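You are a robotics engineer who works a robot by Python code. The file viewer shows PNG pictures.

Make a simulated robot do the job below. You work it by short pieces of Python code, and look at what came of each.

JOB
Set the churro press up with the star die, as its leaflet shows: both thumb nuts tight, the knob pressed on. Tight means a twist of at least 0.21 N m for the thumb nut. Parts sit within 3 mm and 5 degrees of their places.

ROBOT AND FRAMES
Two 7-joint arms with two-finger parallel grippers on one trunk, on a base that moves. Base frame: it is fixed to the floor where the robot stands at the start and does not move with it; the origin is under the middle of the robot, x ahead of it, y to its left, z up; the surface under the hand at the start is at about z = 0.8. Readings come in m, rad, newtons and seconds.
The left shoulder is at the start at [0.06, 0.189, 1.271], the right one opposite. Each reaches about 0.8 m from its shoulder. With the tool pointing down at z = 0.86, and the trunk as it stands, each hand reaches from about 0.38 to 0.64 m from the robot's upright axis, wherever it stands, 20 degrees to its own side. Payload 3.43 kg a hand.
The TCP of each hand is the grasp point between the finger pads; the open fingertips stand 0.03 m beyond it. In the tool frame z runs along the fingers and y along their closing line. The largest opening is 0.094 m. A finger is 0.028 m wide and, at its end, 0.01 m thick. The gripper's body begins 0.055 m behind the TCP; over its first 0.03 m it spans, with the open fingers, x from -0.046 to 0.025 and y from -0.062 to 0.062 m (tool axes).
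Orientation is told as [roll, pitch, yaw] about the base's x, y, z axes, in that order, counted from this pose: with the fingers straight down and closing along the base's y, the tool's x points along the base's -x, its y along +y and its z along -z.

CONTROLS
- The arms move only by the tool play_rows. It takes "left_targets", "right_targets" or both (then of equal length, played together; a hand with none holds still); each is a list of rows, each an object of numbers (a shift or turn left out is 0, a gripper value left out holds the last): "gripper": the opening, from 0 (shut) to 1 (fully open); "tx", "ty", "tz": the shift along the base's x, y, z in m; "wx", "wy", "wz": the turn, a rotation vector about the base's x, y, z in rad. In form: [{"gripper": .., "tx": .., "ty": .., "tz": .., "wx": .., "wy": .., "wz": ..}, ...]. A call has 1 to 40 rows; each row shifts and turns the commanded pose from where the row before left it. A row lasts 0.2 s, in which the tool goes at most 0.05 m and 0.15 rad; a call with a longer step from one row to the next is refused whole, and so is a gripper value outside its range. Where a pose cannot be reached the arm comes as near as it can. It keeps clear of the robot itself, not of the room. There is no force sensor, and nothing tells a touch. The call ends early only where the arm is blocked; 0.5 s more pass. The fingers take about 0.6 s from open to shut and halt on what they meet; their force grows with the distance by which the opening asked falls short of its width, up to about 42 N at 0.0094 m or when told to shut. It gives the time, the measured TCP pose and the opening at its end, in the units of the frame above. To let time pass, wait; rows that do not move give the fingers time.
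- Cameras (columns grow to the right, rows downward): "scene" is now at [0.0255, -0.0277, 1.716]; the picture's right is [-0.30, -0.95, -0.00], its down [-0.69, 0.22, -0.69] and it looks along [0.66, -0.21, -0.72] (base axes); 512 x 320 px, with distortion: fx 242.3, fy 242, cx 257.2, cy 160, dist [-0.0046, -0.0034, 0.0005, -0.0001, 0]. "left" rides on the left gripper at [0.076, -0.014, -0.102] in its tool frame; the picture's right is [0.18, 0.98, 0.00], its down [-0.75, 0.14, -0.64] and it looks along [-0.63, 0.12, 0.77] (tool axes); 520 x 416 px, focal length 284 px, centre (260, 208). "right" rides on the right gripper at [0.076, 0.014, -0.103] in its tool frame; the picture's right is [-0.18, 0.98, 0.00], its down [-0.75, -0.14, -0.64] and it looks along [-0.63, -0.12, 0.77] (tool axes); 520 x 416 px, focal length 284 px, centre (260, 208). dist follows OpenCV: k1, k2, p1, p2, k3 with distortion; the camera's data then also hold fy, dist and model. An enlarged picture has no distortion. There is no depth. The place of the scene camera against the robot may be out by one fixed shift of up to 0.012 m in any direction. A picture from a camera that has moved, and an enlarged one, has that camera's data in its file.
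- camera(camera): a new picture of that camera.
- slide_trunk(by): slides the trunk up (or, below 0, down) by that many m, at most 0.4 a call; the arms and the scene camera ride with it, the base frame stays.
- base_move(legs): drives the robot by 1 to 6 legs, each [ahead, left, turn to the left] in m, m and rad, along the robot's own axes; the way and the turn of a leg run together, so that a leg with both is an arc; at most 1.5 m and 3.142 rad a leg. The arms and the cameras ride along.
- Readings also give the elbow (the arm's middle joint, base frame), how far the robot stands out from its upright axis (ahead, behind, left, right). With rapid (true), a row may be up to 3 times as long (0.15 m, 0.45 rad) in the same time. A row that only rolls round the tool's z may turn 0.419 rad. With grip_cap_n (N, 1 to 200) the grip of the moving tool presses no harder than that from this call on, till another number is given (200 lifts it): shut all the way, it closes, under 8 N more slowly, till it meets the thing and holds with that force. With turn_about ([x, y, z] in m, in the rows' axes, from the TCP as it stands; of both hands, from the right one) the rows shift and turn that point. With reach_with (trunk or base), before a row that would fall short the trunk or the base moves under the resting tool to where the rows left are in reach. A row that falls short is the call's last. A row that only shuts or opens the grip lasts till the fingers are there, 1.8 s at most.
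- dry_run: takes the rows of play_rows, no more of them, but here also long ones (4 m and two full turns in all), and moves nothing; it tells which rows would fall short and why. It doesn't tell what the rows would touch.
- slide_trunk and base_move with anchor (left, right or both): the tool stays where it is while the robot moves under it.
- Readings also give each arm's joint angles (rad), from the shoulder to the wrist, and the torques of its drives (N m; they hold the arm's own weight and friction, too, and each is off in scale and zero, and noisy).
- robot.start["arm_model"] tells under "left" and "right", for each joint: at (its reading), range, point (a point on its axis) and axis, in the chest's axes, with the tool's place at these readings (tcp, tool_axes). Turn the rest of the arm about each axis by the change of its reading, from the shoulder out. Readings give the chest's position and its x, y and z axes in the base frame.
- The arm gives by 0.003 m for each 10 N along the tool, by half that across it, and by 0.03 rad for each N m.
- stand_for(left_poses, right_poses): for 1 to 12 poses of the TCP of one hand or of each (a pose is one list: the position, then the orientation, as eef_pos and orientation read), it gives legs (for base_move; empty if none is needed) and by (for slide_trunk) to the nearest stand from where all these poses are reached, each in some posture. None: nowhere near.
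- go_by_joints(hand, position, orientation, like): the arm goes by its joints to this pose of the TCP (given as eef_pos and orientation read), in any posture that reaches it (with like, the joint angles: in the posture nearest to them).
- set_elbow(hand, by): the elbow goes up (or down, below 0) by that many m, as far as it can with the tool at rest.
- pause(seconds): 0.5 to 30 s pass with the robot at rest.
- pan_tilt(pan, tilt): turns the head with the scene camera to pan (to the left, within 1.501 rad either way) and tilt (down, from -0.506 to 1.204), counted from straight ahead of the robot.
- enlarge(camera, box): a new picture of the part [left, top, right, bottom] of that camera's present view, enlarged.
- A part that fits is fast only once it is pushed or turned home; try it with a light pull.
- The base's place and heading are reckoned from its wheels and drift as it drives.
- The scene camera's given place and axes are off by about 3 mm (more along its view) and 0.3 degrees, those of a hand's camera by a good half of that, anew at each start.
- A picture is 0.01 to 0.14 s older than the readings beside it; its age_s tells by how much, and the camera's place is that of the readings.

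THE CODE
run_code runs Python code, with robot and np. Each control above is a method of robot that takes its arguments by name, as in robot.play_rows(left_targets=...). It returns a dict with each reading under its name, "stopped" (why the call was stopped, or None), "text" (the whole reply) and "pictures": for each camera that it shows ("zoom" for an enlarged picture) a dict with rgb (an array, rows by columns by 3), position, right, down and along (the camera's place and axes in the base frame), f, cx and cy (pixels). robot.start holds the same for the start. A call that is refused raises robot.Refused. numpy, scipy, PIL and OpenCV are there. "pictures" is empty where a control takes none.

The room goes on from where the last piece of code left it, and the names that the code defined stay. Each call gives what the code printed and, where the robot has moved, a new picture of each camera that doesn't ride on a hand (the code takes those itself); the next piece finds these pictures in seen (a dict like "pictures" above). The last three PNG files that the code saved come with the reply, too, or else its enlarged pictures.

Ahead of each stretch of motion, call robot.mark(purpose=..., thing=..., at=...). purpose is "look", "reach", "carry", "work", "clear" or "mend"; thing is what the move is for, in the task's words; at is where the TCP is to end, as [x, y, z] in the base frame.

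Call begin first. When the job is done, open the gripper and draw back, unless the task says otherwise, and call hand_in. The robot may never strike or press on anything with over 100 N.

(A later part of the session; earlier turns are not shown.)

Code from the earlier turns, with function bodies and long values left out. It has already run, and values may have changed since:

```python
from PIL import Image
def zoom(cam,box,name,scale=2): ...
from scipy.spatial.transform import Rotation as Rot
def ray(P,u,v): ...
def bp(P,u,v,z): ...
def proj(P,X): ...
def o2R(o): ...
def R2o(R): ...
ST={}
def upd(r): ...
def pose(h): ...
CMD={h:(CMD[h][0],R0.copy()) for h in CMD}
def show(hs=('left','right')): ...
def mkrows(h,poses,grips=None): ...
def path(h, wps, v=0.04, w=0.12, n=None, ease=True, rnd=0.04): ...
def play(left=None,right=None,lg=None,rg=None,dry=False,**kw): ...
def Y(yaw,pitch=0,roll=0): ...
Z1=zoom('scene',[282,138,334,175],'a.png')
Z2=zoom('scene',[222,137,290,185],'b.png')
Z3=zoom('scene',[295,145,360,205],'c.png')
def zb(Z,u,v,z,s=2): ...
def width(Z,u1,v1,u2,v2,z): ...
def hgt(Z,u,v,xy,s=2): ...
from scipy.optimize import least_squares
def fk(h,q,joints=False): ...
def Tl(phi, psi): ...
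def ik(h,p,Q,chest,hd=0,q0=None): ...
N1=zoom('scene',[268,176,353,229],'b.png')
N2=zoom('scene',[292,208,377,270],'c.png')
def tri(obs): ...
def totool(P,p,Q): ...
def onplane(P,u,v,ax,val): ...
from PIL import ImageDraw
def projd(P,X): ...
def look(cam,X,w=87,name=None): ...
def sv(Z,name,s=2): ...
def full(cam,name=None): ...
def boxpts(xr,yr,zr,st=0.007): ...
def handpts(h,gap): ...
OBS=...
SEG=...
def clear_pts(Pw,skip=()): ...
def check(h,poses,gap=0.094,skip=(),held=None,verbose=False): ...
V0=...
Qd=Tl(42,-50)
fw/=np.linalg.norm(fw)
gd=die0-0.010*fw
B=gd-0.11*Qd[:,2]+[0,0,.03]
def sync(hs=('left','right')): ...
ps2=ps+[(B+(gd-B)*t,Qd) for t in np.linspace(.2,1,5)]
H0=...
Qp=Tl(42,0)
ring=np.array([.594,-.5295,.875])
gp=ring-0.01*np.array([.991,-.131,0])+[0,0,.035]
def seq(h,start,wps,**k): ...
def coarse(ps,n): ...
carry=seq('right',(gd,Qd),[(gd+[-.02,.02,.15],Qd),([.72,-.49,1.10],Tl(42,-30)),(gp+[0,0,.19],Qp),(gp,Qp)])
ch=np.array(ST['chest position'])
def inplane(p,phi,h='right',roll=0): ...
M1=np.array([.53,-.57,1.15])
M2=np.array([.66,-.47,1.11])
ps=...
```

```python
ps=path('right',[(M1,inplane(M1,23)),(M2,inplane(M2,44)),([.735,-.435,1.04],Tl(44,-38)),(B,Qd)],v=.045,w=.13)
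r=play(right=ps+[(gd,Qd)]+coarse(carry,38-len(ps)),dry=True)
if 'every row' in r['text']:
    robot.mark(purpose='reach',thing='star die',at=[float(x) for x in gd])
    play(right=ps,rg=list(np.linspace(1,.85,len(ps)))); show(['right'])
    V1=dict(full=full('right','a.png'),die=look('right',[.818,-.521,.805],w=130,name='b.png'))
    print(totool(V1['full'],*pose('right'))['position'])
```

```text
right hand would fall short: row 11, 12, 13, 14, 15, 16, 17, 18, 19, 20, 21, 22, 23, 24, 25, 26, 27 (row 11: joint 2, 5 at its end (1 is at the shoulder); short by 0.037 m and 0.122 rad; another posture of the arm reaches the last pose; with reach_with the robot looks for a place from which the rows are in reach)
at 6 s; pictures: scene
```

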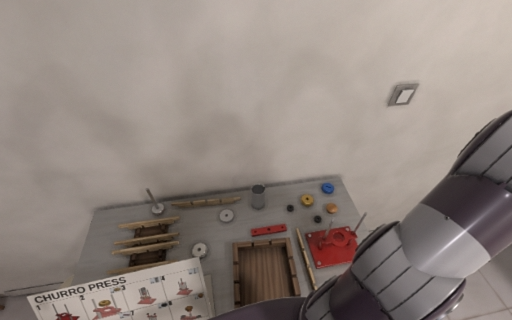

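```python
A=np.array([.745,-.435,1.05]); QA=Tl(42,-45)
qA,e,_=ik('right',A,QA,ch,0,np.array([.2,.5,.55,1.95,.7,-.7,0])); print(qA.round(2),e)
q0=np.array(ST['right_joint angles'])
def jpath(h,q0,q1,n=15):
    out=[]
    for t in np.linspace(0,1,n):
        P,Q=fk(h,q0+t*(q1-q0)); out.append((P+np.array(ST['chest position']),Q))
    return out
jp=jpath('right',q0,qA); print(np.array([p for p,_ in jp]).round(3)); check('right',jp)
```

```text
[ 0.13  0.6   0.41  1.91  1.01 -0.59 -0.29] 3.7409339821106314e-08
[[ 0.419 -0.612  1.17 ]
 [ 0.46  -0.614  1.158]
 [ 0.499 -0.612  1.148]
 [ 0.536 -0.607  1.137]
 [ 0.571 -0.599  1.128]
 [ 0.604 -0.589  1.119]
 [ 0.633 -0.576  1.11 ]
 [ 0.659 -0.562  1.101]
 [ 0.682 -0.545  1.092]
 [ 0.701 -0.528  1.084]
 [ 0.717 -0.51   1.076]
 [ 0.729 -0.491  1.068]
 [ 0.738 -0.472  1.061]
 [ 0.743 -0.454  1.055]
 [ 0.745 -0.435  1.05 ]]
{'finger': (0.061, 'post2', 7), 'carr': (0.071, 'post1', 13), 'body': (0.079, 'post1', 13), 'wrist': (0.109, 'post1', 11), 'cam': (0.085, 'post1', 10), 'fore': (0.194, 'post1', 12)} q end [ 0.13  0.61  0.38  1.93  1.01 -0.59 -0.28]
at 6 s; pictures: none, as the robot has not moved
```

```python
robot.mark(purpose='reach',thing='star die',at=[float(x) for x in gd])
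r=upd(robot.go_by_joints(hand='right',position=[float(x) for x in A],orientation=[float(x) for x in R2o(QA)],like=[float(x) for x in qA])); show(['right'])
CMD['right']=(A,QA)
V1=dict(full=full('right','a.png'))
print(totool(V1['full'],*pose('right'))['position'])
ps=path('right',[(B,Qd)],v=.04)
play(right=ps+[(gd,Qd)]+coarse(carry,24),dry=True);
```

```text
right [ 0.7457 -0.4341  1.0491] [ 0.003 -0.735 -0.921] gap 0.0941 q [0.126, 0.628, 0.351, 1.951, 0.998, -0.602, -0.262] tq [0.36, -13.07, -8.11, -3.08, -0.28, -0.72, 0.02]
t 8.1 base [0.2711, -0.0945, 0.0] trunk [-0.843, 0.147] stopped None
[ 0.07686679  0.01418043 -0.10260381]
every row is in reach
at 8 s; pictures: scene, a.png
```

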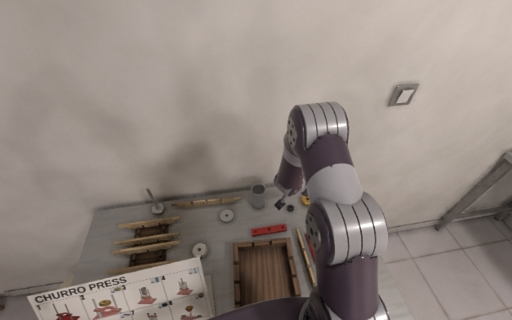

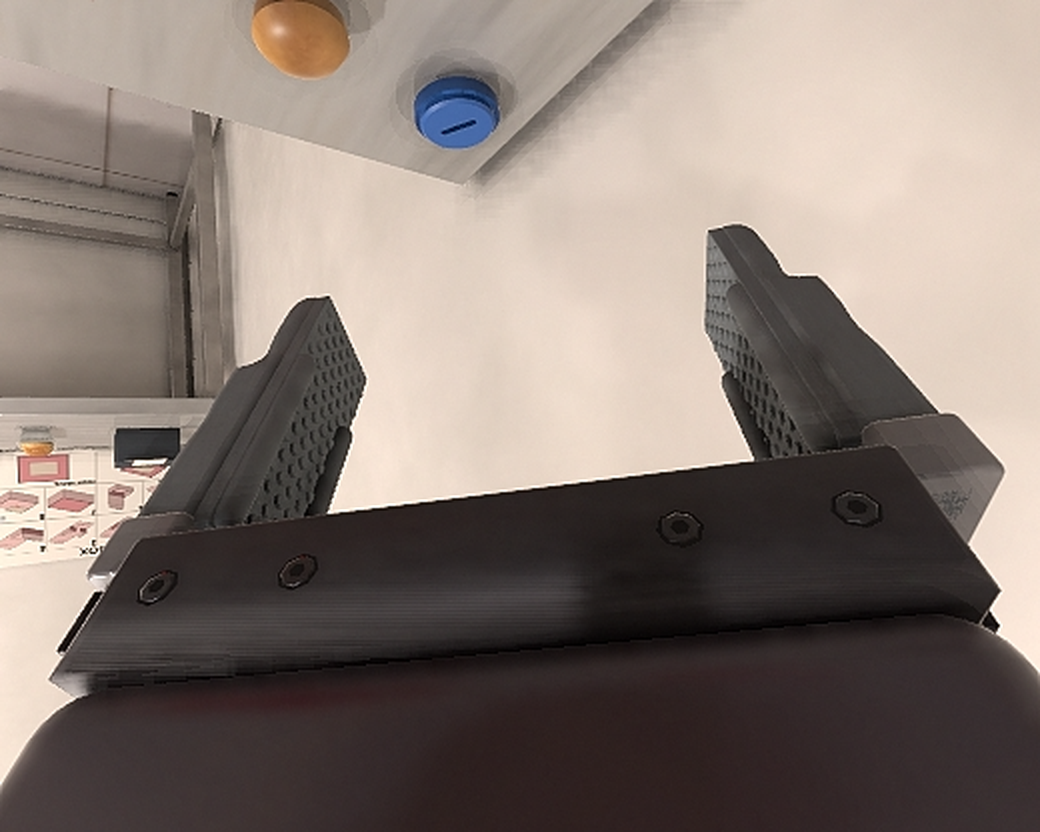

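```python
V1['blue']=look('right',[.851,-.643,.81],w=110)
LOG=[]
def logpose(h):
    P=robot.camera(camera=h)['pictures'][h]; p,Q=pose(h); t=totool(P,p,Q)
    Pf,Qf=fk(h,ST[h+'_joint angles']); ca=np.array(ST['chest axes']).T; Pf=ca@Pf+ST['chest position']
    print('cam in tool',t['position'].round(4),t['along'].round(4),t['right'].round(4),'| read-cmd',((p-CMD[h][0])*1000).round(1),(Rot.from_matrix(Q@CMD[h][1].T).as_rotvec()*1000).round(1),'| fk-read',((Pf-p)*1000).round(1))
    LOG.append((h,P,p,Q,CMD[h]))
logpose('right')
play(right=ps,rg=list(np.linspace(.97,.85,len(ps)))); show(['right']); logpose('right')
V2=dict(full=full('right','a.png'),die=look('right',[.818,-.521,.805],w=130,name='b.png'),blue=look('right',[.851,-.643,.81],w=110,name='c.png'))
```

```text
cam in tool [ 0.0769  0.0142 -0.1026] [-0.6317 -0.1176  0.7662] [-1.824e-01  9.832e-01  5.000e-04] | read-cmd [ 0.7  0.9 -0.9] [-0.2 -3.  -2.6] | fk-read [0.2 1.1 1. ]
right [ 0.775  -0.4491  0.9395] [-0.003 -0.728 -1.003] gap 0.0799 q [0.138, 1.005, 0.358, 1.613, 1.033, -0.632, -0.215] tq [-0.08, -15.58, -8.1, -2.5, -0.25, -0.7, 0.03]
t 9.7 base [0.2711, -0.0945, 0.0] trunk [-0.843, 0.147] stopped None
cam in tool [ 0.075   0.0135 -0.1021] [-0.6317 -0.1185  0.7662] [-0.183   0.983   0.0011] | read-cmd [ 1.9  1.4 -0.9] [ 3.   4.6 -1.3] | fk-read [-0.3  0.1  1.4]
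at 10 s; pictures: scene, a.png, b.png, c.png
```

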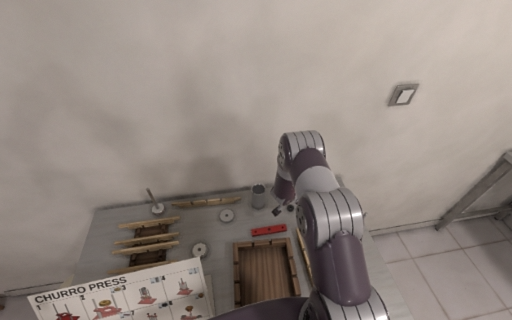

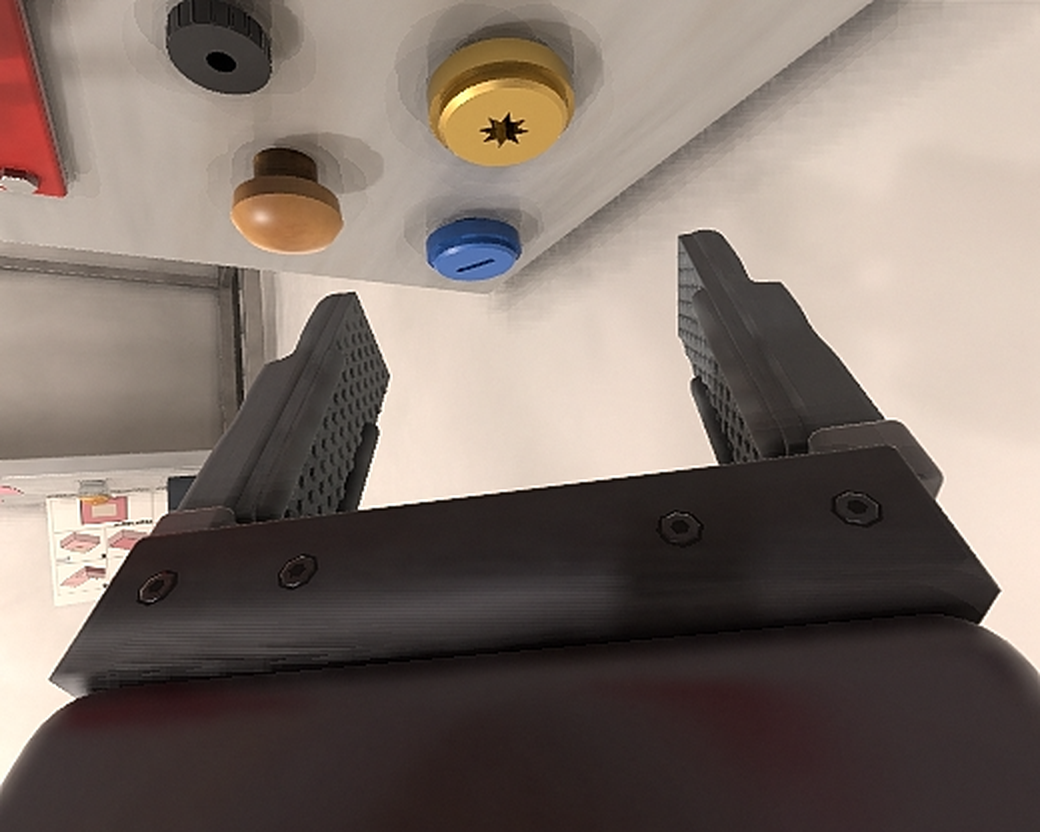

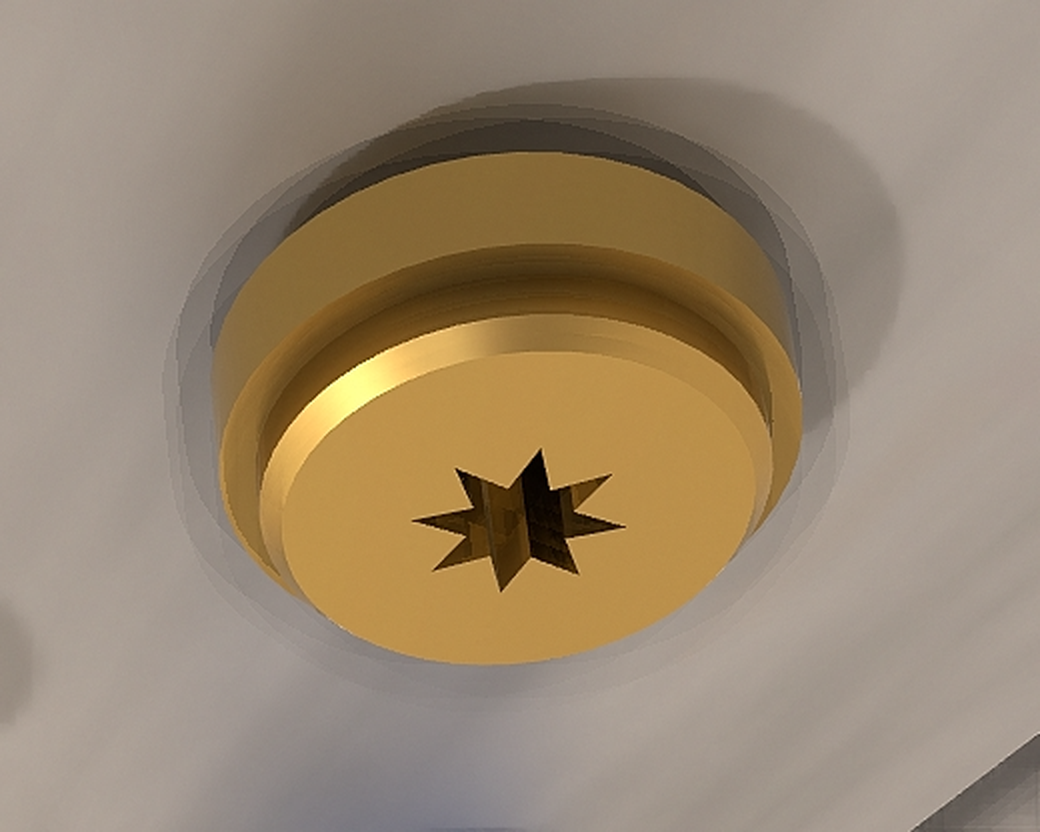

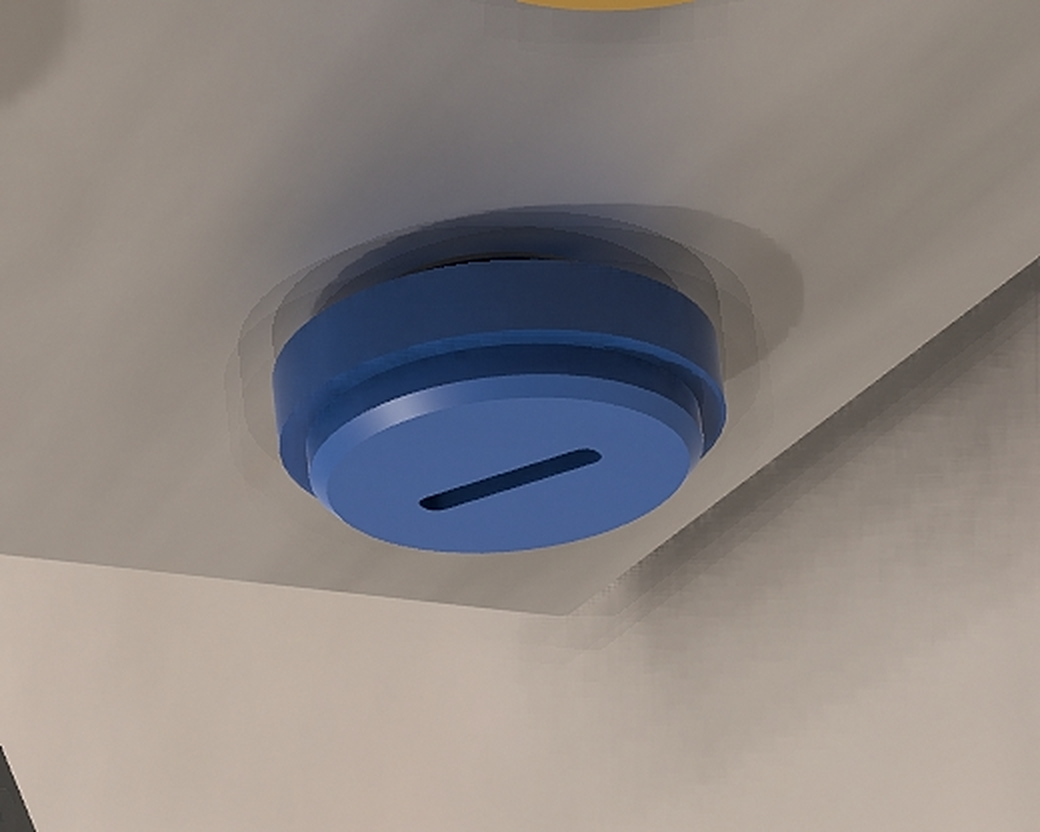

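```python
V2['nut']=look('right',[.70,-.54,.80],w=140)
def tile(Zs,name,s=1):
    ims=[Image.fromarray(Z['rgb'] if isinstance(Z,dict) else Z) for Z in Zs]; W=520*s;Hh=416*s
    o=Image.new('RGB',(2*W,Hh*((len(ims)+1)//2)))
    for i,im in enumerate(ims): o.paste(im.resize((im.width*s,im.height*s),Image.LANCZOS),((i%2)*W,(i//2)*Hh))
    o.save(name)
sv(V0['p1'],'a.png'); sv(V1['blue'],'b.png'); sv(V2['nut'],'c.png')
```

```text
at 10 s; pictures: a.png, b.png, c.png
```

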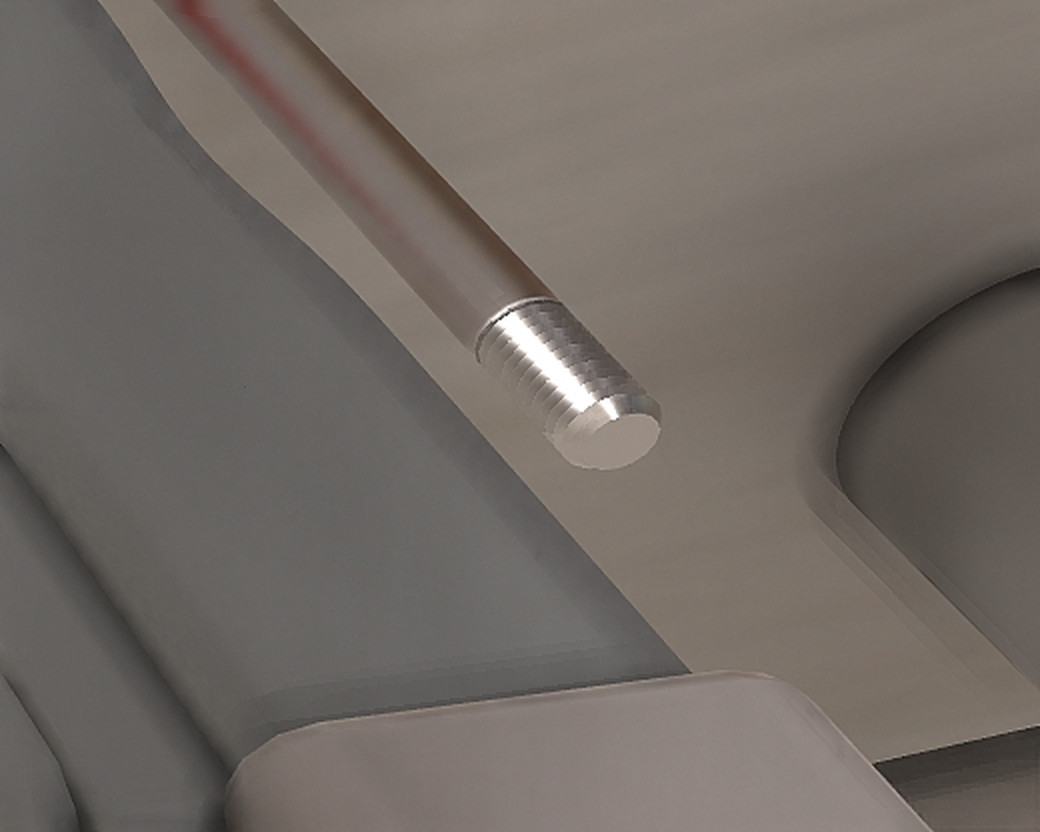

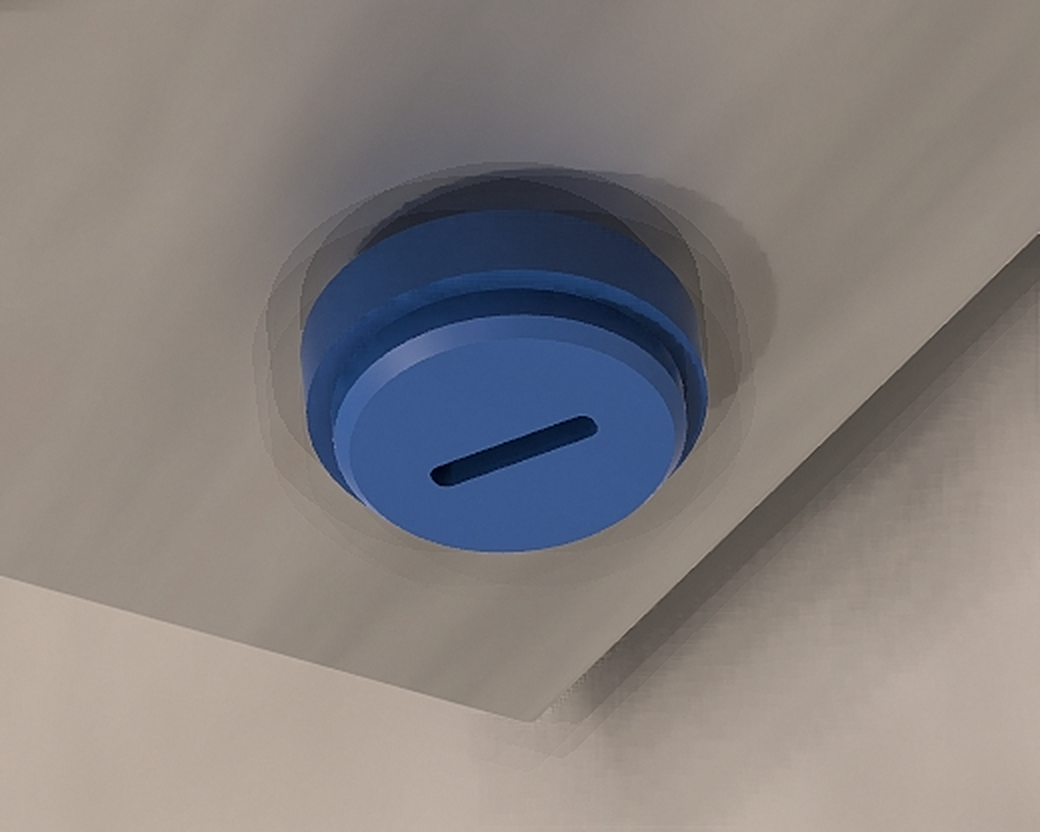

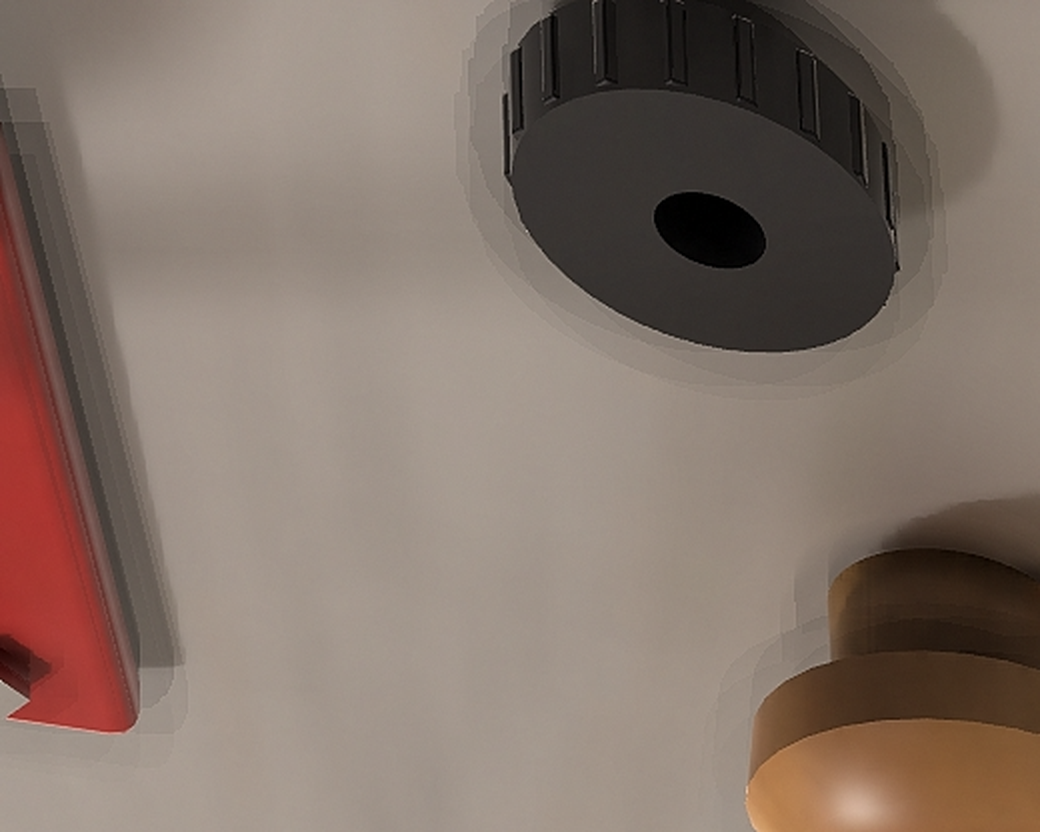

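```python
def camR(P): return np.array([P['right'],P['down'],P['along']],float).T
def orth(M): U,_,Vt=np.linalg.svd(M); return U@Vt
def vkey(P): return (P.get('cam','scene'),)+tuple(np.round(P['position'],4))+tuple(np.round(P['along'],4))
CAL=dict(scene=np.zeros(6),right=np.zeros(6),left=np.zeros(6)); VIEW={}
def corr(P,cal=None,view=None,useview=True):
    cam=P.get('cam','scene'); c=CAL[cam] if cal is None else cal; Rc=orth(camR(P)); o=np.array(P['position'],float)
    v=(VIEW.get(vkey(P),np.zeros(6)) if useview else np.zeros(6)) if view is None else view
    o2=o+Rc@c[:3]+v[:3]; R2=Rot.from_rotvec(v[3:]).as_matrix()@Rc@Rot.from_rotvec(c[3:]).as_matrix()
    d=dict(P); d.update(position=o2,right=R2[:,0],down=R2[:,1],along=R2[:,2]); return d
OBSV=[]; LM={}
def ob(n,P,u,v,s=1.5): OBSV.append((n,P,u/2,v/2,s/2))
def BA(verbose=True,hs=(.0005,.001)):
    names=sorted({o[0] for o in OBSV}); keys=sorted({vkey(o[1]) for o in OBSV}); cams=['scene','right','left']
    for n in names:
        if n not in LM: LM[n]=tri([(corr(P),u*2,v*2) for m,P,u,v,s in OBSV if m==n])[0]
    x0=np.r_[np.concatenate([CAL[c] for c in cams]),np.concatenate([VIEW.get(k,np.zeros(6)) for k in keys]),np.concatenate([LM[n] for n in names])]
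    sg=[[.007]*3+[.005]*3,[.0015]*3+[.003]*3,[.0015]*3+[.003]*3]
    for k in keys:
        if k[0]=='scene': sg.append([.003,.003,.0003,.0003,.0003,.005] if k[1]<0.1 else [.0003]*3+[.0003]*3)
        else: sg.append([hs[0]]*3+[hs[1]]*3)
    sg=np.concatenate(sg); nk=18+6*len(keys)
    def res(x):
        cs={}; out=[]
        for n,P,u,v,s in OBSV:
            k=vkey(P); i=keys.index(k); j=cams.index(k[0])
            if k not in cs: cs[k]=corr(P,x[6*j:6*j+6],x[18+6*i:24+6*i])
            C=dict(cs[k]); C.update(f=P['f'],cx=P['cx'],cy=P['cy']); X=x[nk+3*names.index(n):][:3]
            out.append((proj(C,X)-[u,v])/s)
        return np.r_[np.concatenate(out),x[:nk]/sg]
    s=least_squares(res,x0,x_scale=1e-3,loss='soft_l1',f_scale=2.5); x=s.x
    cov=np.sqrt(np.diag(np.linalg.pinv(s.jac.T@s.jac)))
    for j,c in enumerate(cams): CAL[c]=x[6*j:6*j+6]
    for i,k in enumerate(keys): VIEW[k]=x[18+6*i:24+6*i]
    for i,n in enumerate(names): LM[n]=x[nk+3*i:nk+3*i+3]
    if verbose:
        for j,c in enumerate(cams): print(c,(CAL[c]*1000).round(1),'+-',(cov[6*j:6*j+6]*1000).round(1))
        for k in keys: print(' view',k[0],np.array(k[1:4]),(VIEW[k]*1000).round(1))
        for i,n in enumerate(names): print(n,LM[n].round(4),(cov[nk+3*i:nk+3*i+3]*1000).round(1))
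        r=res(x)[:2*len(OBSV)].reshape(-1,2); print('rms',np.sqrt((r**2).mean()).round(2),[(OBSV[i][0],vkey(OBSV[i][1])[:2],r[i].round(1)) for i in range(len(r)) if np.abs(r[i]).max()>1.8])
ob('post1',V0['p1'],620,441);ob('post1',N1,787,507);ob('post1',N2,499,104);ob('post1',Z1,733,292,2.5)
ob('post2',V0['p2'],545,462);ob('post2',N2,834,52);ob('post2',Z3,721,70,2.5)
ob('brR',V0['br'],529,461);ob('brR',N1,170,618);ob('brR',H0['br'],675,293);ob('brR',Z2,836,498)
ob('brC',V0['br'],870,364);ob('brC',H0['br'],514,319);ob('brC',Z2,687,517)
ob('boltFL',V0['bolt'],849,315);ob('boltFL',N2,352,565);ob('boltFL',Z3,330,573)
ob('boltBR',V0['bolt'],383,798,2);ob('boltBR',N2,643,217)
ob('boltFR',V0['bolt'],303,506);ob('boltFR',Z3,688,520)
ob('blue',V1['blue'],514,451);ob('blue',V2['blue'],510,479);ob('blue',N1,723,130);ob('blue',Z1,712,124)
ob('star',V2['die'],519,522);ob('star',N1,472,275);ob('star',Z1,404,274)
ob('nut2',V2['nut'],710,230);ob('nut2',N1,600,513);ob('nut2',Z1,551,522)
ob('corner',V1['blue'],535,722,4);ob('corner',V2['blue'],569,616,4);ob('corner',N1,866,17,4)
BA()
```

```text
scene [ 1.5 -5.7 -9.2 -2.  -0.6 -0.9] +- [3.9 2.5 3.1 2.2 3.3 2.8]
right [-0.2  0.3  0.8 -3.7 -0.8 -0.9] +- [1.3 1.4 1.3 2.4 2.3 2.4]
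left [-0.  0.  0. -0.  0. -0.] +- [1.5 1.5 1.5 3.  3.  3. ]
 view right [ 0.3501 -0.5773  1.2719] [ 0.1  0.  -0.1 -0.1 -0.2  0.2]
 view right [ 0.6806 -0.3255  1.0737] [ 0.1 -0.2  0.3 -0.6 -0.3  0.1]
 view right [ 0.72   -0.3372  0.9658] [-0.2  0.1 -0.3  0.5  0.3 -0.3]
 view scene [ 0.0245 -0.0266  1.7161] [ 0.7  1.1  0.  -0.   0.  -0.4]
 view scene [ 0.295  -0.1217  1.716 ] [-0. -0.  0.  0.  0.  0.]
blue [ 0.8471 -0.6425  0.8204] [1.4 1.9 2.1]
boltBR [ 0.6347 -0.616   0.8128] [1.8 1.9 3. ]
boltFL [ 0.547  -0.4422  0.8135] [1.7 1.8 2.3]
boltFR [ 0.5249 -0.6008  0.8144] [1.8 1.7 2.7]
brC [ 0.7309 -0.3094  0.8114] [1.9 1.9 2.5]
brR [ 0.7233 -0.3651  0.8115] [1.7 1.9 2.4]
corner [ 0.8958 -0.7398  0.7982] [2.1 3.3 2.8]
nut2 [ 0.7156 -0.5239  0.8119] [1.4 1.6 2. ]
post1 [ 0.5981 -0.4736  1.0363] [1.6 1.6 1.7]
post2 [ 0.5832 -0.5844  1.036 ] [1.7 1.4 1.7]
star [ 0.8147 -0.5209  0.8204] [1.4 1.9 2.1]
rms 0.27 []
at 10 s; pictures: none, as the robot has not moved
```

```python
from scipy.ndimage import map_coordinates, gaussian_filter
def circ(c,r,ang,n=(0,0,1.)):
    n=np.array(n,float);n/=np.linalg.norm(n);e1=np.array([1.,0,0])-n*n[0];e1/=np.linalg.norm(e1);e2=np.cross(n,e1)
    return np.array(c)+r*(np.cos(ang)[:,None]*e1+np.sin(ang)[:,None]*e2)
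def camaz(C,c): d=np.array(C['position'])-c; return np.arctan2(d[1],d[0])
def edges(C,c,r,arcs=((-180,180),),sw=4,n=(0,0,1.),step=6,sig=.9):
    # arcs in degrees from the side that faces the camera; returns edge pixels
    if '_g' not in C: C['_g']=gaussian_filter(C['rgb'].astype(float),(sig,sig,0))
    im=C['_g']; a0=camaz(C,c); ang=np.concatenate([np.radians(np.arange(a,b+.1,step)) for a,b in arcs])+a0
    p=proj(C,circ(c,r,ang,n)); t=proj(C,circ(c,r,ang+1e-3,n))-p; t/=np.linalg.norm(t,axis=1)[:,None]; nn=np.c_[t[:,1],-t[:,0]]
    s=np.arange(-sw,sw+.01,.25); out=[]
    for pi,ni,ti in zip(p,nn,t):
        if not(3<pi[0]<im.shape[1]-3 and 3<pi[1]<im.shape[0]-3): continue
        prof=0
        for k in(-1,0,1):
            q=pi+k*ti+s[:,None]*ni; prof=prof+np.stack([map_coordinates(im[...,j],[q[:,1]-.5,q[:,0]-.5],order=1,mode='nearest') for j in range(3)],1)/3
        g=np.linalg.norm(prof[4:]-prof[:-4],axis=1); i=int(np.argmax(g))
        if i==0 or i==len(g)-1 or g[i]<2.0: continue
        lo,hi=max(i-3,0),min(i+4,len(g)); w=np.maximum(g[lo:hi]-.6*g[i],0); out.append(pi+(w@s[2:-2][lo:hi]/w.sum())*ni)
    return np.array(out).reshape(-1,2)
def cres(C,px,c,r,n=(0,0,1.)):
    a=np.linspace(0,2*np.pi,361); p=proj(C,circ(c,r,a,n)); i=np.argmin(((px[:,None]-p[None,:-1])**2).sum(-1),1)
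    t=p[(i+1)%360]-p[(i-1)%360]; t/=np.linalg.norm(t,axis=1)[:,None]; d=px-p[i]; return d[:,0]*t[:,1]-d[:,1]*t[:,0]
def cfit(items,x0,sws=(6,3,2),prior=None,name=None,pr=True):
    # items: (camera, fn(x)->(centre,radius[,normal]), arcs)
    x=np.array(x0,float)
    for sw in sws:
        E=[]
        for C,fn,arcs in items:
            g=fn(x); E.append(edges(C,np.array(g[0]),g[1],arcs,sw,*g[2:]))
        def res(x):
            out=[cres(C,e,*fn(x)) for (C,fn,_),e in zip(items,E) if len(e)]
            if prior is not None: out.append(np.atleast_1d(prior(x)))
            return np.concatenate(out)
        s=least_squares(res,x,x_scale=1e-3,loss='cauchy',f_scale=.5); x=s.x
    if pr: print('fit',x.round(4),'n',[len(e) for e in E],'med',[round(float(np.median(np.abs(cres(C,e,*fn(x))))),2) if len(e) else None for (C,fn,_),e in zip(items,E)])
    if name:
        Cs=[]
        for C,_,_ in items:
            if not any(C is c for c in Cs): Cs.append(C)
        for C,nm in zip(Cs,name if isinstance(name,(list,tuple)) else [name]):
            draw(C,[fn(x) for c,fn,_ in items if c is C],nm,np.vstack([e for (c,_,_),e in zip(items,E) if c is C]))
    return x
def draw(C,cs,name,pts=None,p3=None):
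    im=Image.fromarray(C['rgb']); im=im.resize((im.width*2,im.height*2),Image.LANCZOS); d=ImageDraw.Draw(im)
    for g in cs:
        p=proj(C,circ(g[0],g[1],np.linspace(0,2*np.pi,121),*g[2:]))*2-.5
        for i in range(0,120,2): d.line([tuple(p[i]),tuple(p[i+1])],fill=(0,255,0),width=1)
    if pts is not None:
        for u,v in pts*2-.5: d.ellipse([u-1.2,v-1.2,u+1.2,v+1.2],fill=(255,0,255))
    if p3 is not None:
        for u,v in proj(C,np.array(p3))*2-.5: d.line([u-6,v,u+6,v],fill=(0,255,255)); d.line([u,v-6,u,v+6],fill=(0,255,255))
    im.save(name)
ALL=((-180,174),); NEAR=((-80,80),)
C=corr(V2['die']); zt=LM['star'][2]; s0=LM['star']
print('rtop',width(C,283,520,756,505,zt)/2)
x=cfit([(C,lambda x:([x[0],x[1],zt],x[2]),ALL),(C,lambda x:([x[0],x[1],x[3]],x[4]),NEAR),(C,lambda x:([x[0],x[1],x[5]],x[6]),((-105,105),)),(C,lambda x:([x[0],x[1],x[7]],x[6]),NEAR)],
 [s0[0],s0[1],.0235,zt-.002,.0255,zt-.007,.029,zt-.017],sws=(10,6,3,2),name='a.png')
```

```text
rtop 0.023507752321949165
fit [ 0.8149 -0.5211  0.0235  0.8184  0.0255  0.8144  0.029   0.8008] n [59, 27, 34, 15] med [0.08, 0.07, 0.09, 0.87]
at 10 s; pictures: a.png
```

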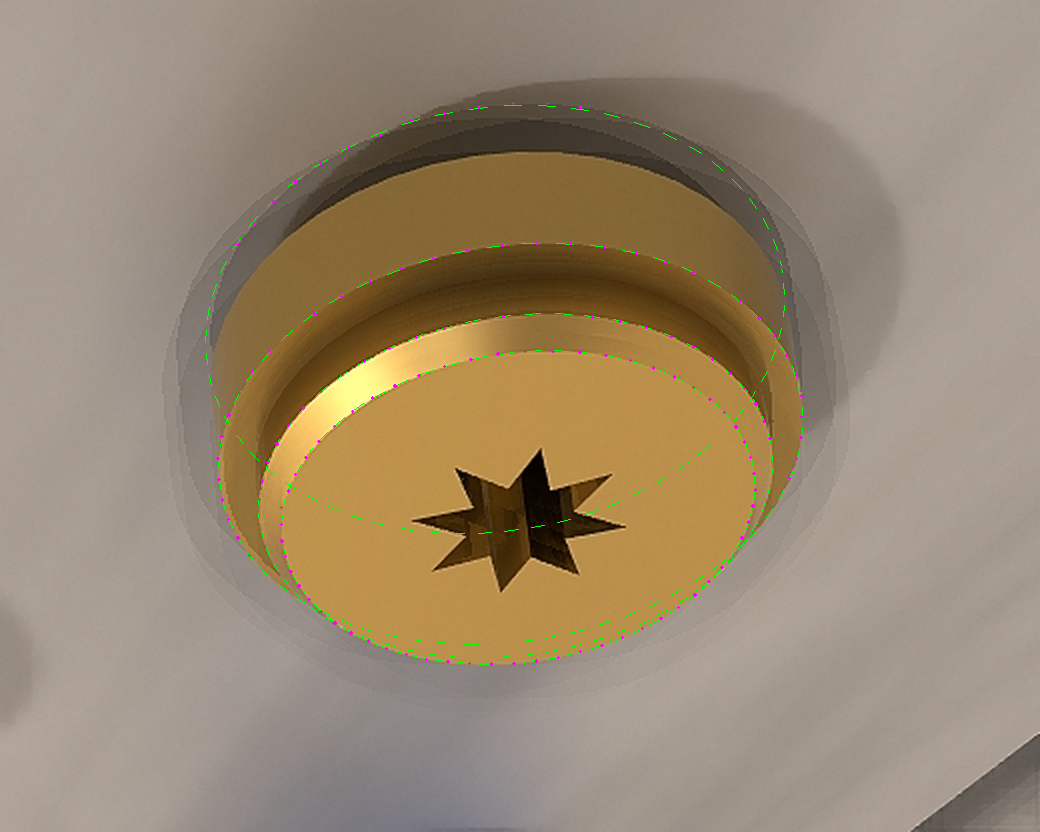

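```python
dc=x[:2].copy()
x2=cfit([(C,lambda x:([dc[0],dc[1],x[0]],.029),((-60,60),))],[.8054],sws=(6,3))
Ft=[look('right',pose('right')[0]+pose('right')[1]@np.array([.003,s*.042,.027]),w=87) for s in(1,-1)]
sv(Ft[0],'a.png');sv(Ft[1],'b.png')
```

```text
fit [0.8054] n [21] med [0.07]
at 10 s; pictures: a.png, b.png
```

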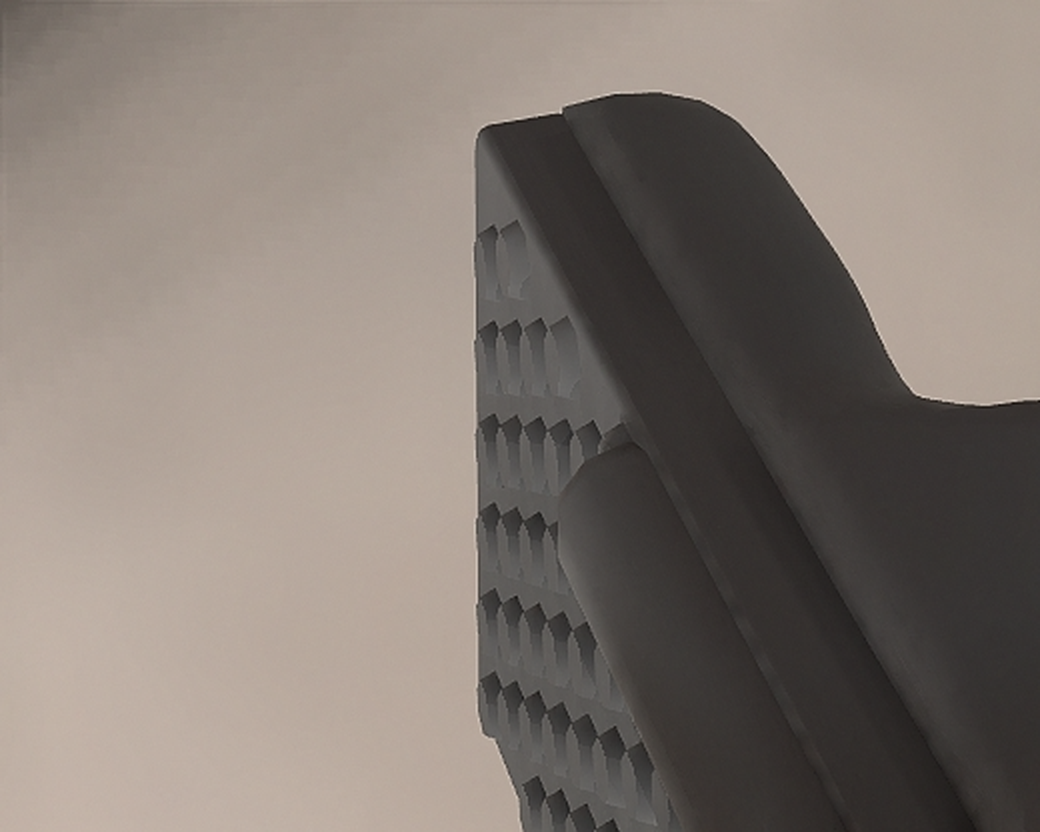

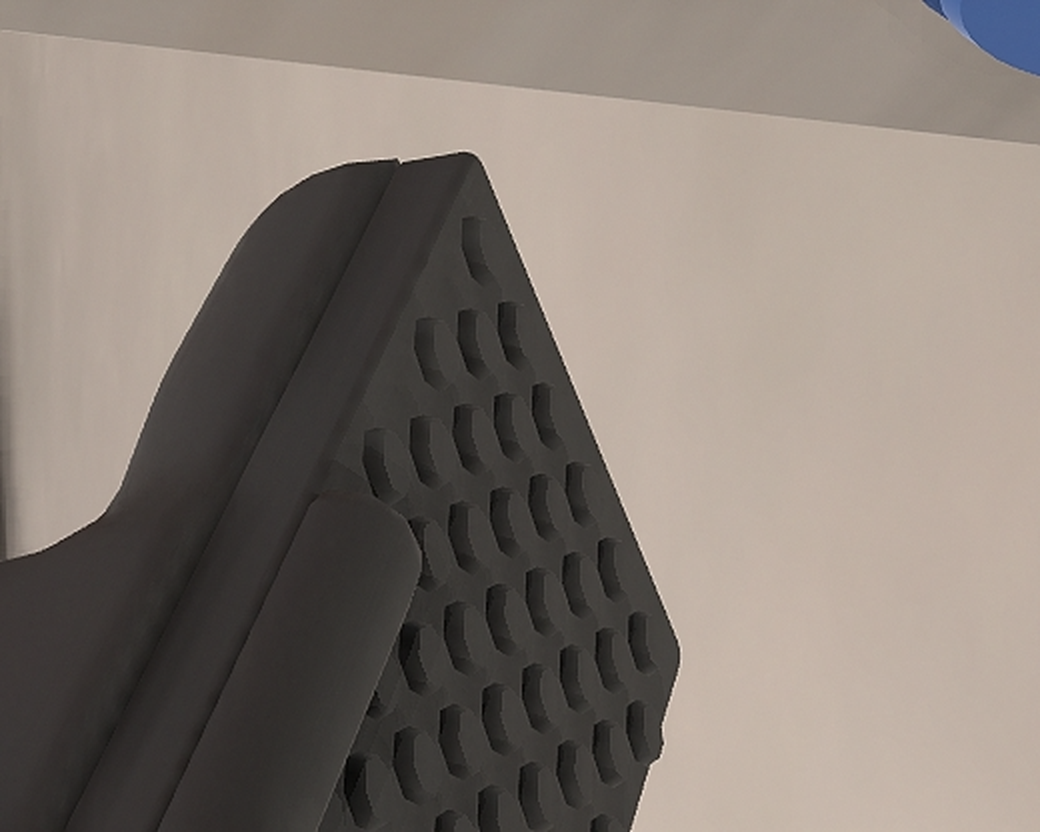

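```python
NOM={'right':dict(position=np.array([.0763,.0139,-.1024]),along=np.array([-.6317,-.1182,.7661]),right=np.array([-.1835,.983,0.])),
     'left':dict(position=np.array([.0768,-.0135,-.1026]),along=np.array([-.6302,.1195,.7672]),right=np.array([.1841,.9829,0.]))}
def intool(P,h):
    d=dict(P); n=NOM[h]; a=n['along']/np.linalg.norm(n['along']); r=n['right']-a*(a@n['right']); r/=np.linalg.norm(r)
    d.update(position=n['position'],along=a,right=r,down=np.cross(a,r),cam=h); 
    Rc=camR(d); c=CAL[h]; R2=Rc@Rot.from_rotvec(c[3:]).as_matrix(); d.update(position=n['position']+Rc@c[:3],right=R2[:,0],down=R2[:,1],along=R2[:,2]); return d
obsF=[(intool(Ft[0],'right'),476,128,1,1,.0799,1),(intool(Ft[0],'right'),479,738,-1,1,.0799,1),(intool(Ft[1],'right'),477,149,1,-1,.0799,1),(intool(Ft[1],'right'),683,654,-1,-1,.0799,1)]
for b in(0,.0007,.0015):
    def res(x): return np.concatenate([proj(P,np.array([x[0]+sx*x[3]/2,x[1]+sy*(g/2+b),x[2]]))-[u/2,v/2] for P,u,v,sx,sy,g,w in obsF])
    s=least_squares(res,[0,0,.03,.028]); print(b,s.x.round(4),s.fun.round(1))
```

```text
0 [ 0.0019 -0.0001  0.0278  0.0279] [-1.2 -0.6 -0.2 -9.3 -1.3  1.2  3.1  9.2]
0.0007 [ 0.0006 -0.0003  0.03    0.0284] [-1.2 -0.6 -0.2 -9.3 -1.3  1.2  3.1  9.2]
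0.0015 [-0.0009 -0.0006  0.0326  0.029 ] [-1.2 -0.6 -0.2 -9.3 -1.3  1.2  3.1  9.2]
at 10 s; pictures: none, as the robot has not moved
```

```python
TZ=0.80
OBS.update(post1=(.598,-.4736,.004,1.037),post2=(.5832,-.5844,.004,1.037),nut2=(.7156,-.5239,.016,.812),nut1=(.801,-.434,.016,.812),blue=(.847,-.6425,.029,.821),barrel=(.867,-.306,.029,.912),knob=(.733,-.598,.024,.838),cap=(.846,-.16,.029,.816),plunger=(.963,.117,.006,.962))
SEG.update(slat=((.691,-.415),(.394,-.375),.005,.833),trayB=((.705,-.165),(.659,-.36),.012,.842),trayR=((.659,-.36),(.397,-.30),.012,.842),yoke=((.600,-.466),(.582,-.592),.016,.885),bridge=((.7385,-.254),(.7233,-.365),.015,.812))
def best(h):
    P=dict(robot.camera(camera=h)['pictures'][h]); P['cam']=h; T=intool(P,h); Cc=corr(P,useview=False)
    Q=camR(Cc)@camR(T).T; return Cc['position']-Q@T['position'],Q
print(best('right')[0],pose('right')[0],CMD['right'][0])
gd=np.r_[dc,0]-0.0097*fw; gd[2]=.805+.0317
ps=path('right',[(gd+[0,0,.025]-.008*fw,Qd),(gd,Qd)],v=.03)
check('right',ps,gap=.08)
play(right=ps); show(['right']); logpose('right'); print(best('right')[0]-gd)
V3=dict(full=full('right','a.png'),die=look('right',[dc[0],dc[1],.81],w=190,name='b.png'))
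```

```text
[ 0.77524223 -0.450296    0.94014361] [ 0.775  -0.4491  0.9395] [ 0.77308648 -0.45048429  0.94044593]
{'finger': (0.005, 'table', 6), 'carr': (0.037, 'nut2', 6), 'body': (0.049, 'nut1', 6), 'wrist': (0.065, 'slat', 6), 'cam': (0.029, 'bridge', 6), 'fore': (0.084, 'post1', 6)} q end [ 0.28  1.45  0.22  1.18  1.03 -0.55 -0.37]
right [ 0.8102 -0.5136  0.8366] [-0.003 -0.734 -1.003] gap 0.0799 q [0.271, 1.443, 0.234, 1.176, 1.033, -0.548, -0.372] tq [-0.13, -16.76, -8.63, -3.34, -0.21, -0.7, -0.02]
t 12.4 base [0.2711, -0.0945, 0.0] trunk [-0.843, 0.147] stopped None
cam in tool [ 0.0762  0.0125 -0.1038] [-0.6313 -0.1175  0.7665] [-1.835e-01  9.830e-01 -5.000e-04] | read-cmd [ 0.5 -0.6 -0.1] [-2.   1.4 -1.3] | fk-read [-0.4  2.   1.1]
[-0.00103722 -0.00060438  0.00094061]
at 12 s; pictures: scene, a.png, b.png
```

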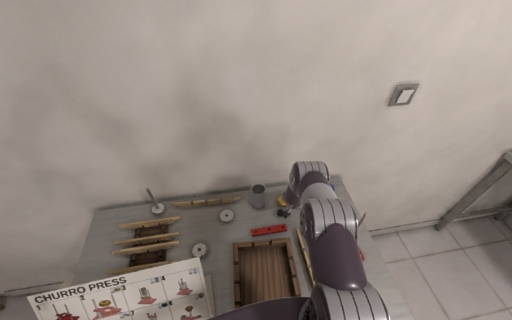

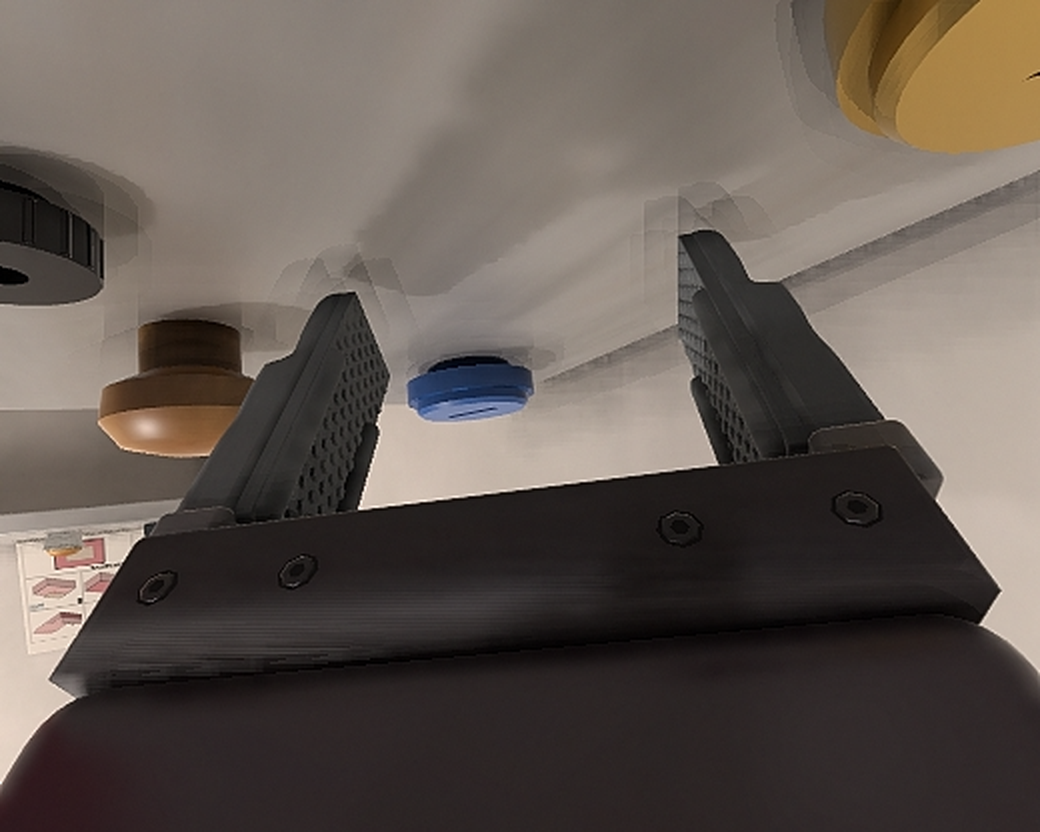

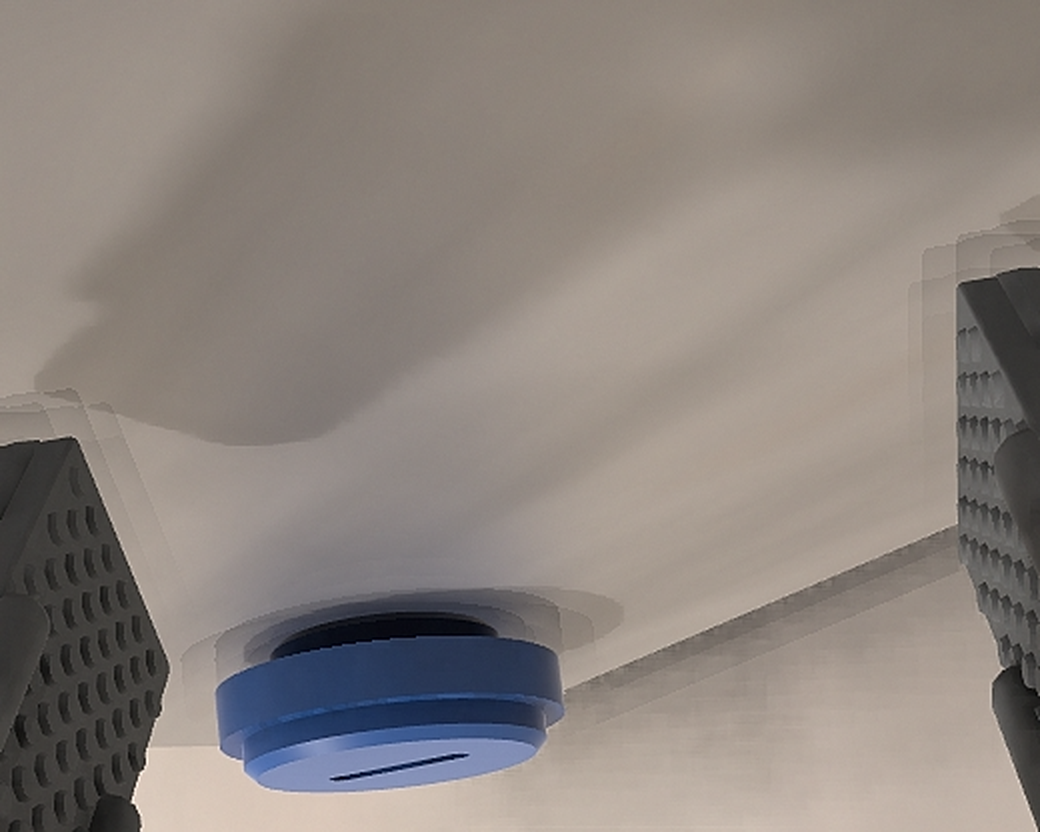

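```python
V3['die2']=dict(robot.enlarge(camera='right',box=[370,0,520,120])['pictures']['zoom'],cam='right')
V3['blue']=look('right',LM['blue'],w=100)
sv(V3['die2'],'a.png')
Hs=look('scene',[.82,-.42,.81],85,'b.png')
V3['knob']=look('right',[.733,-.598,.82],w=130,name='c.png')
```

```text
at 12 s; pictures: a.png, b.png, c.png
```

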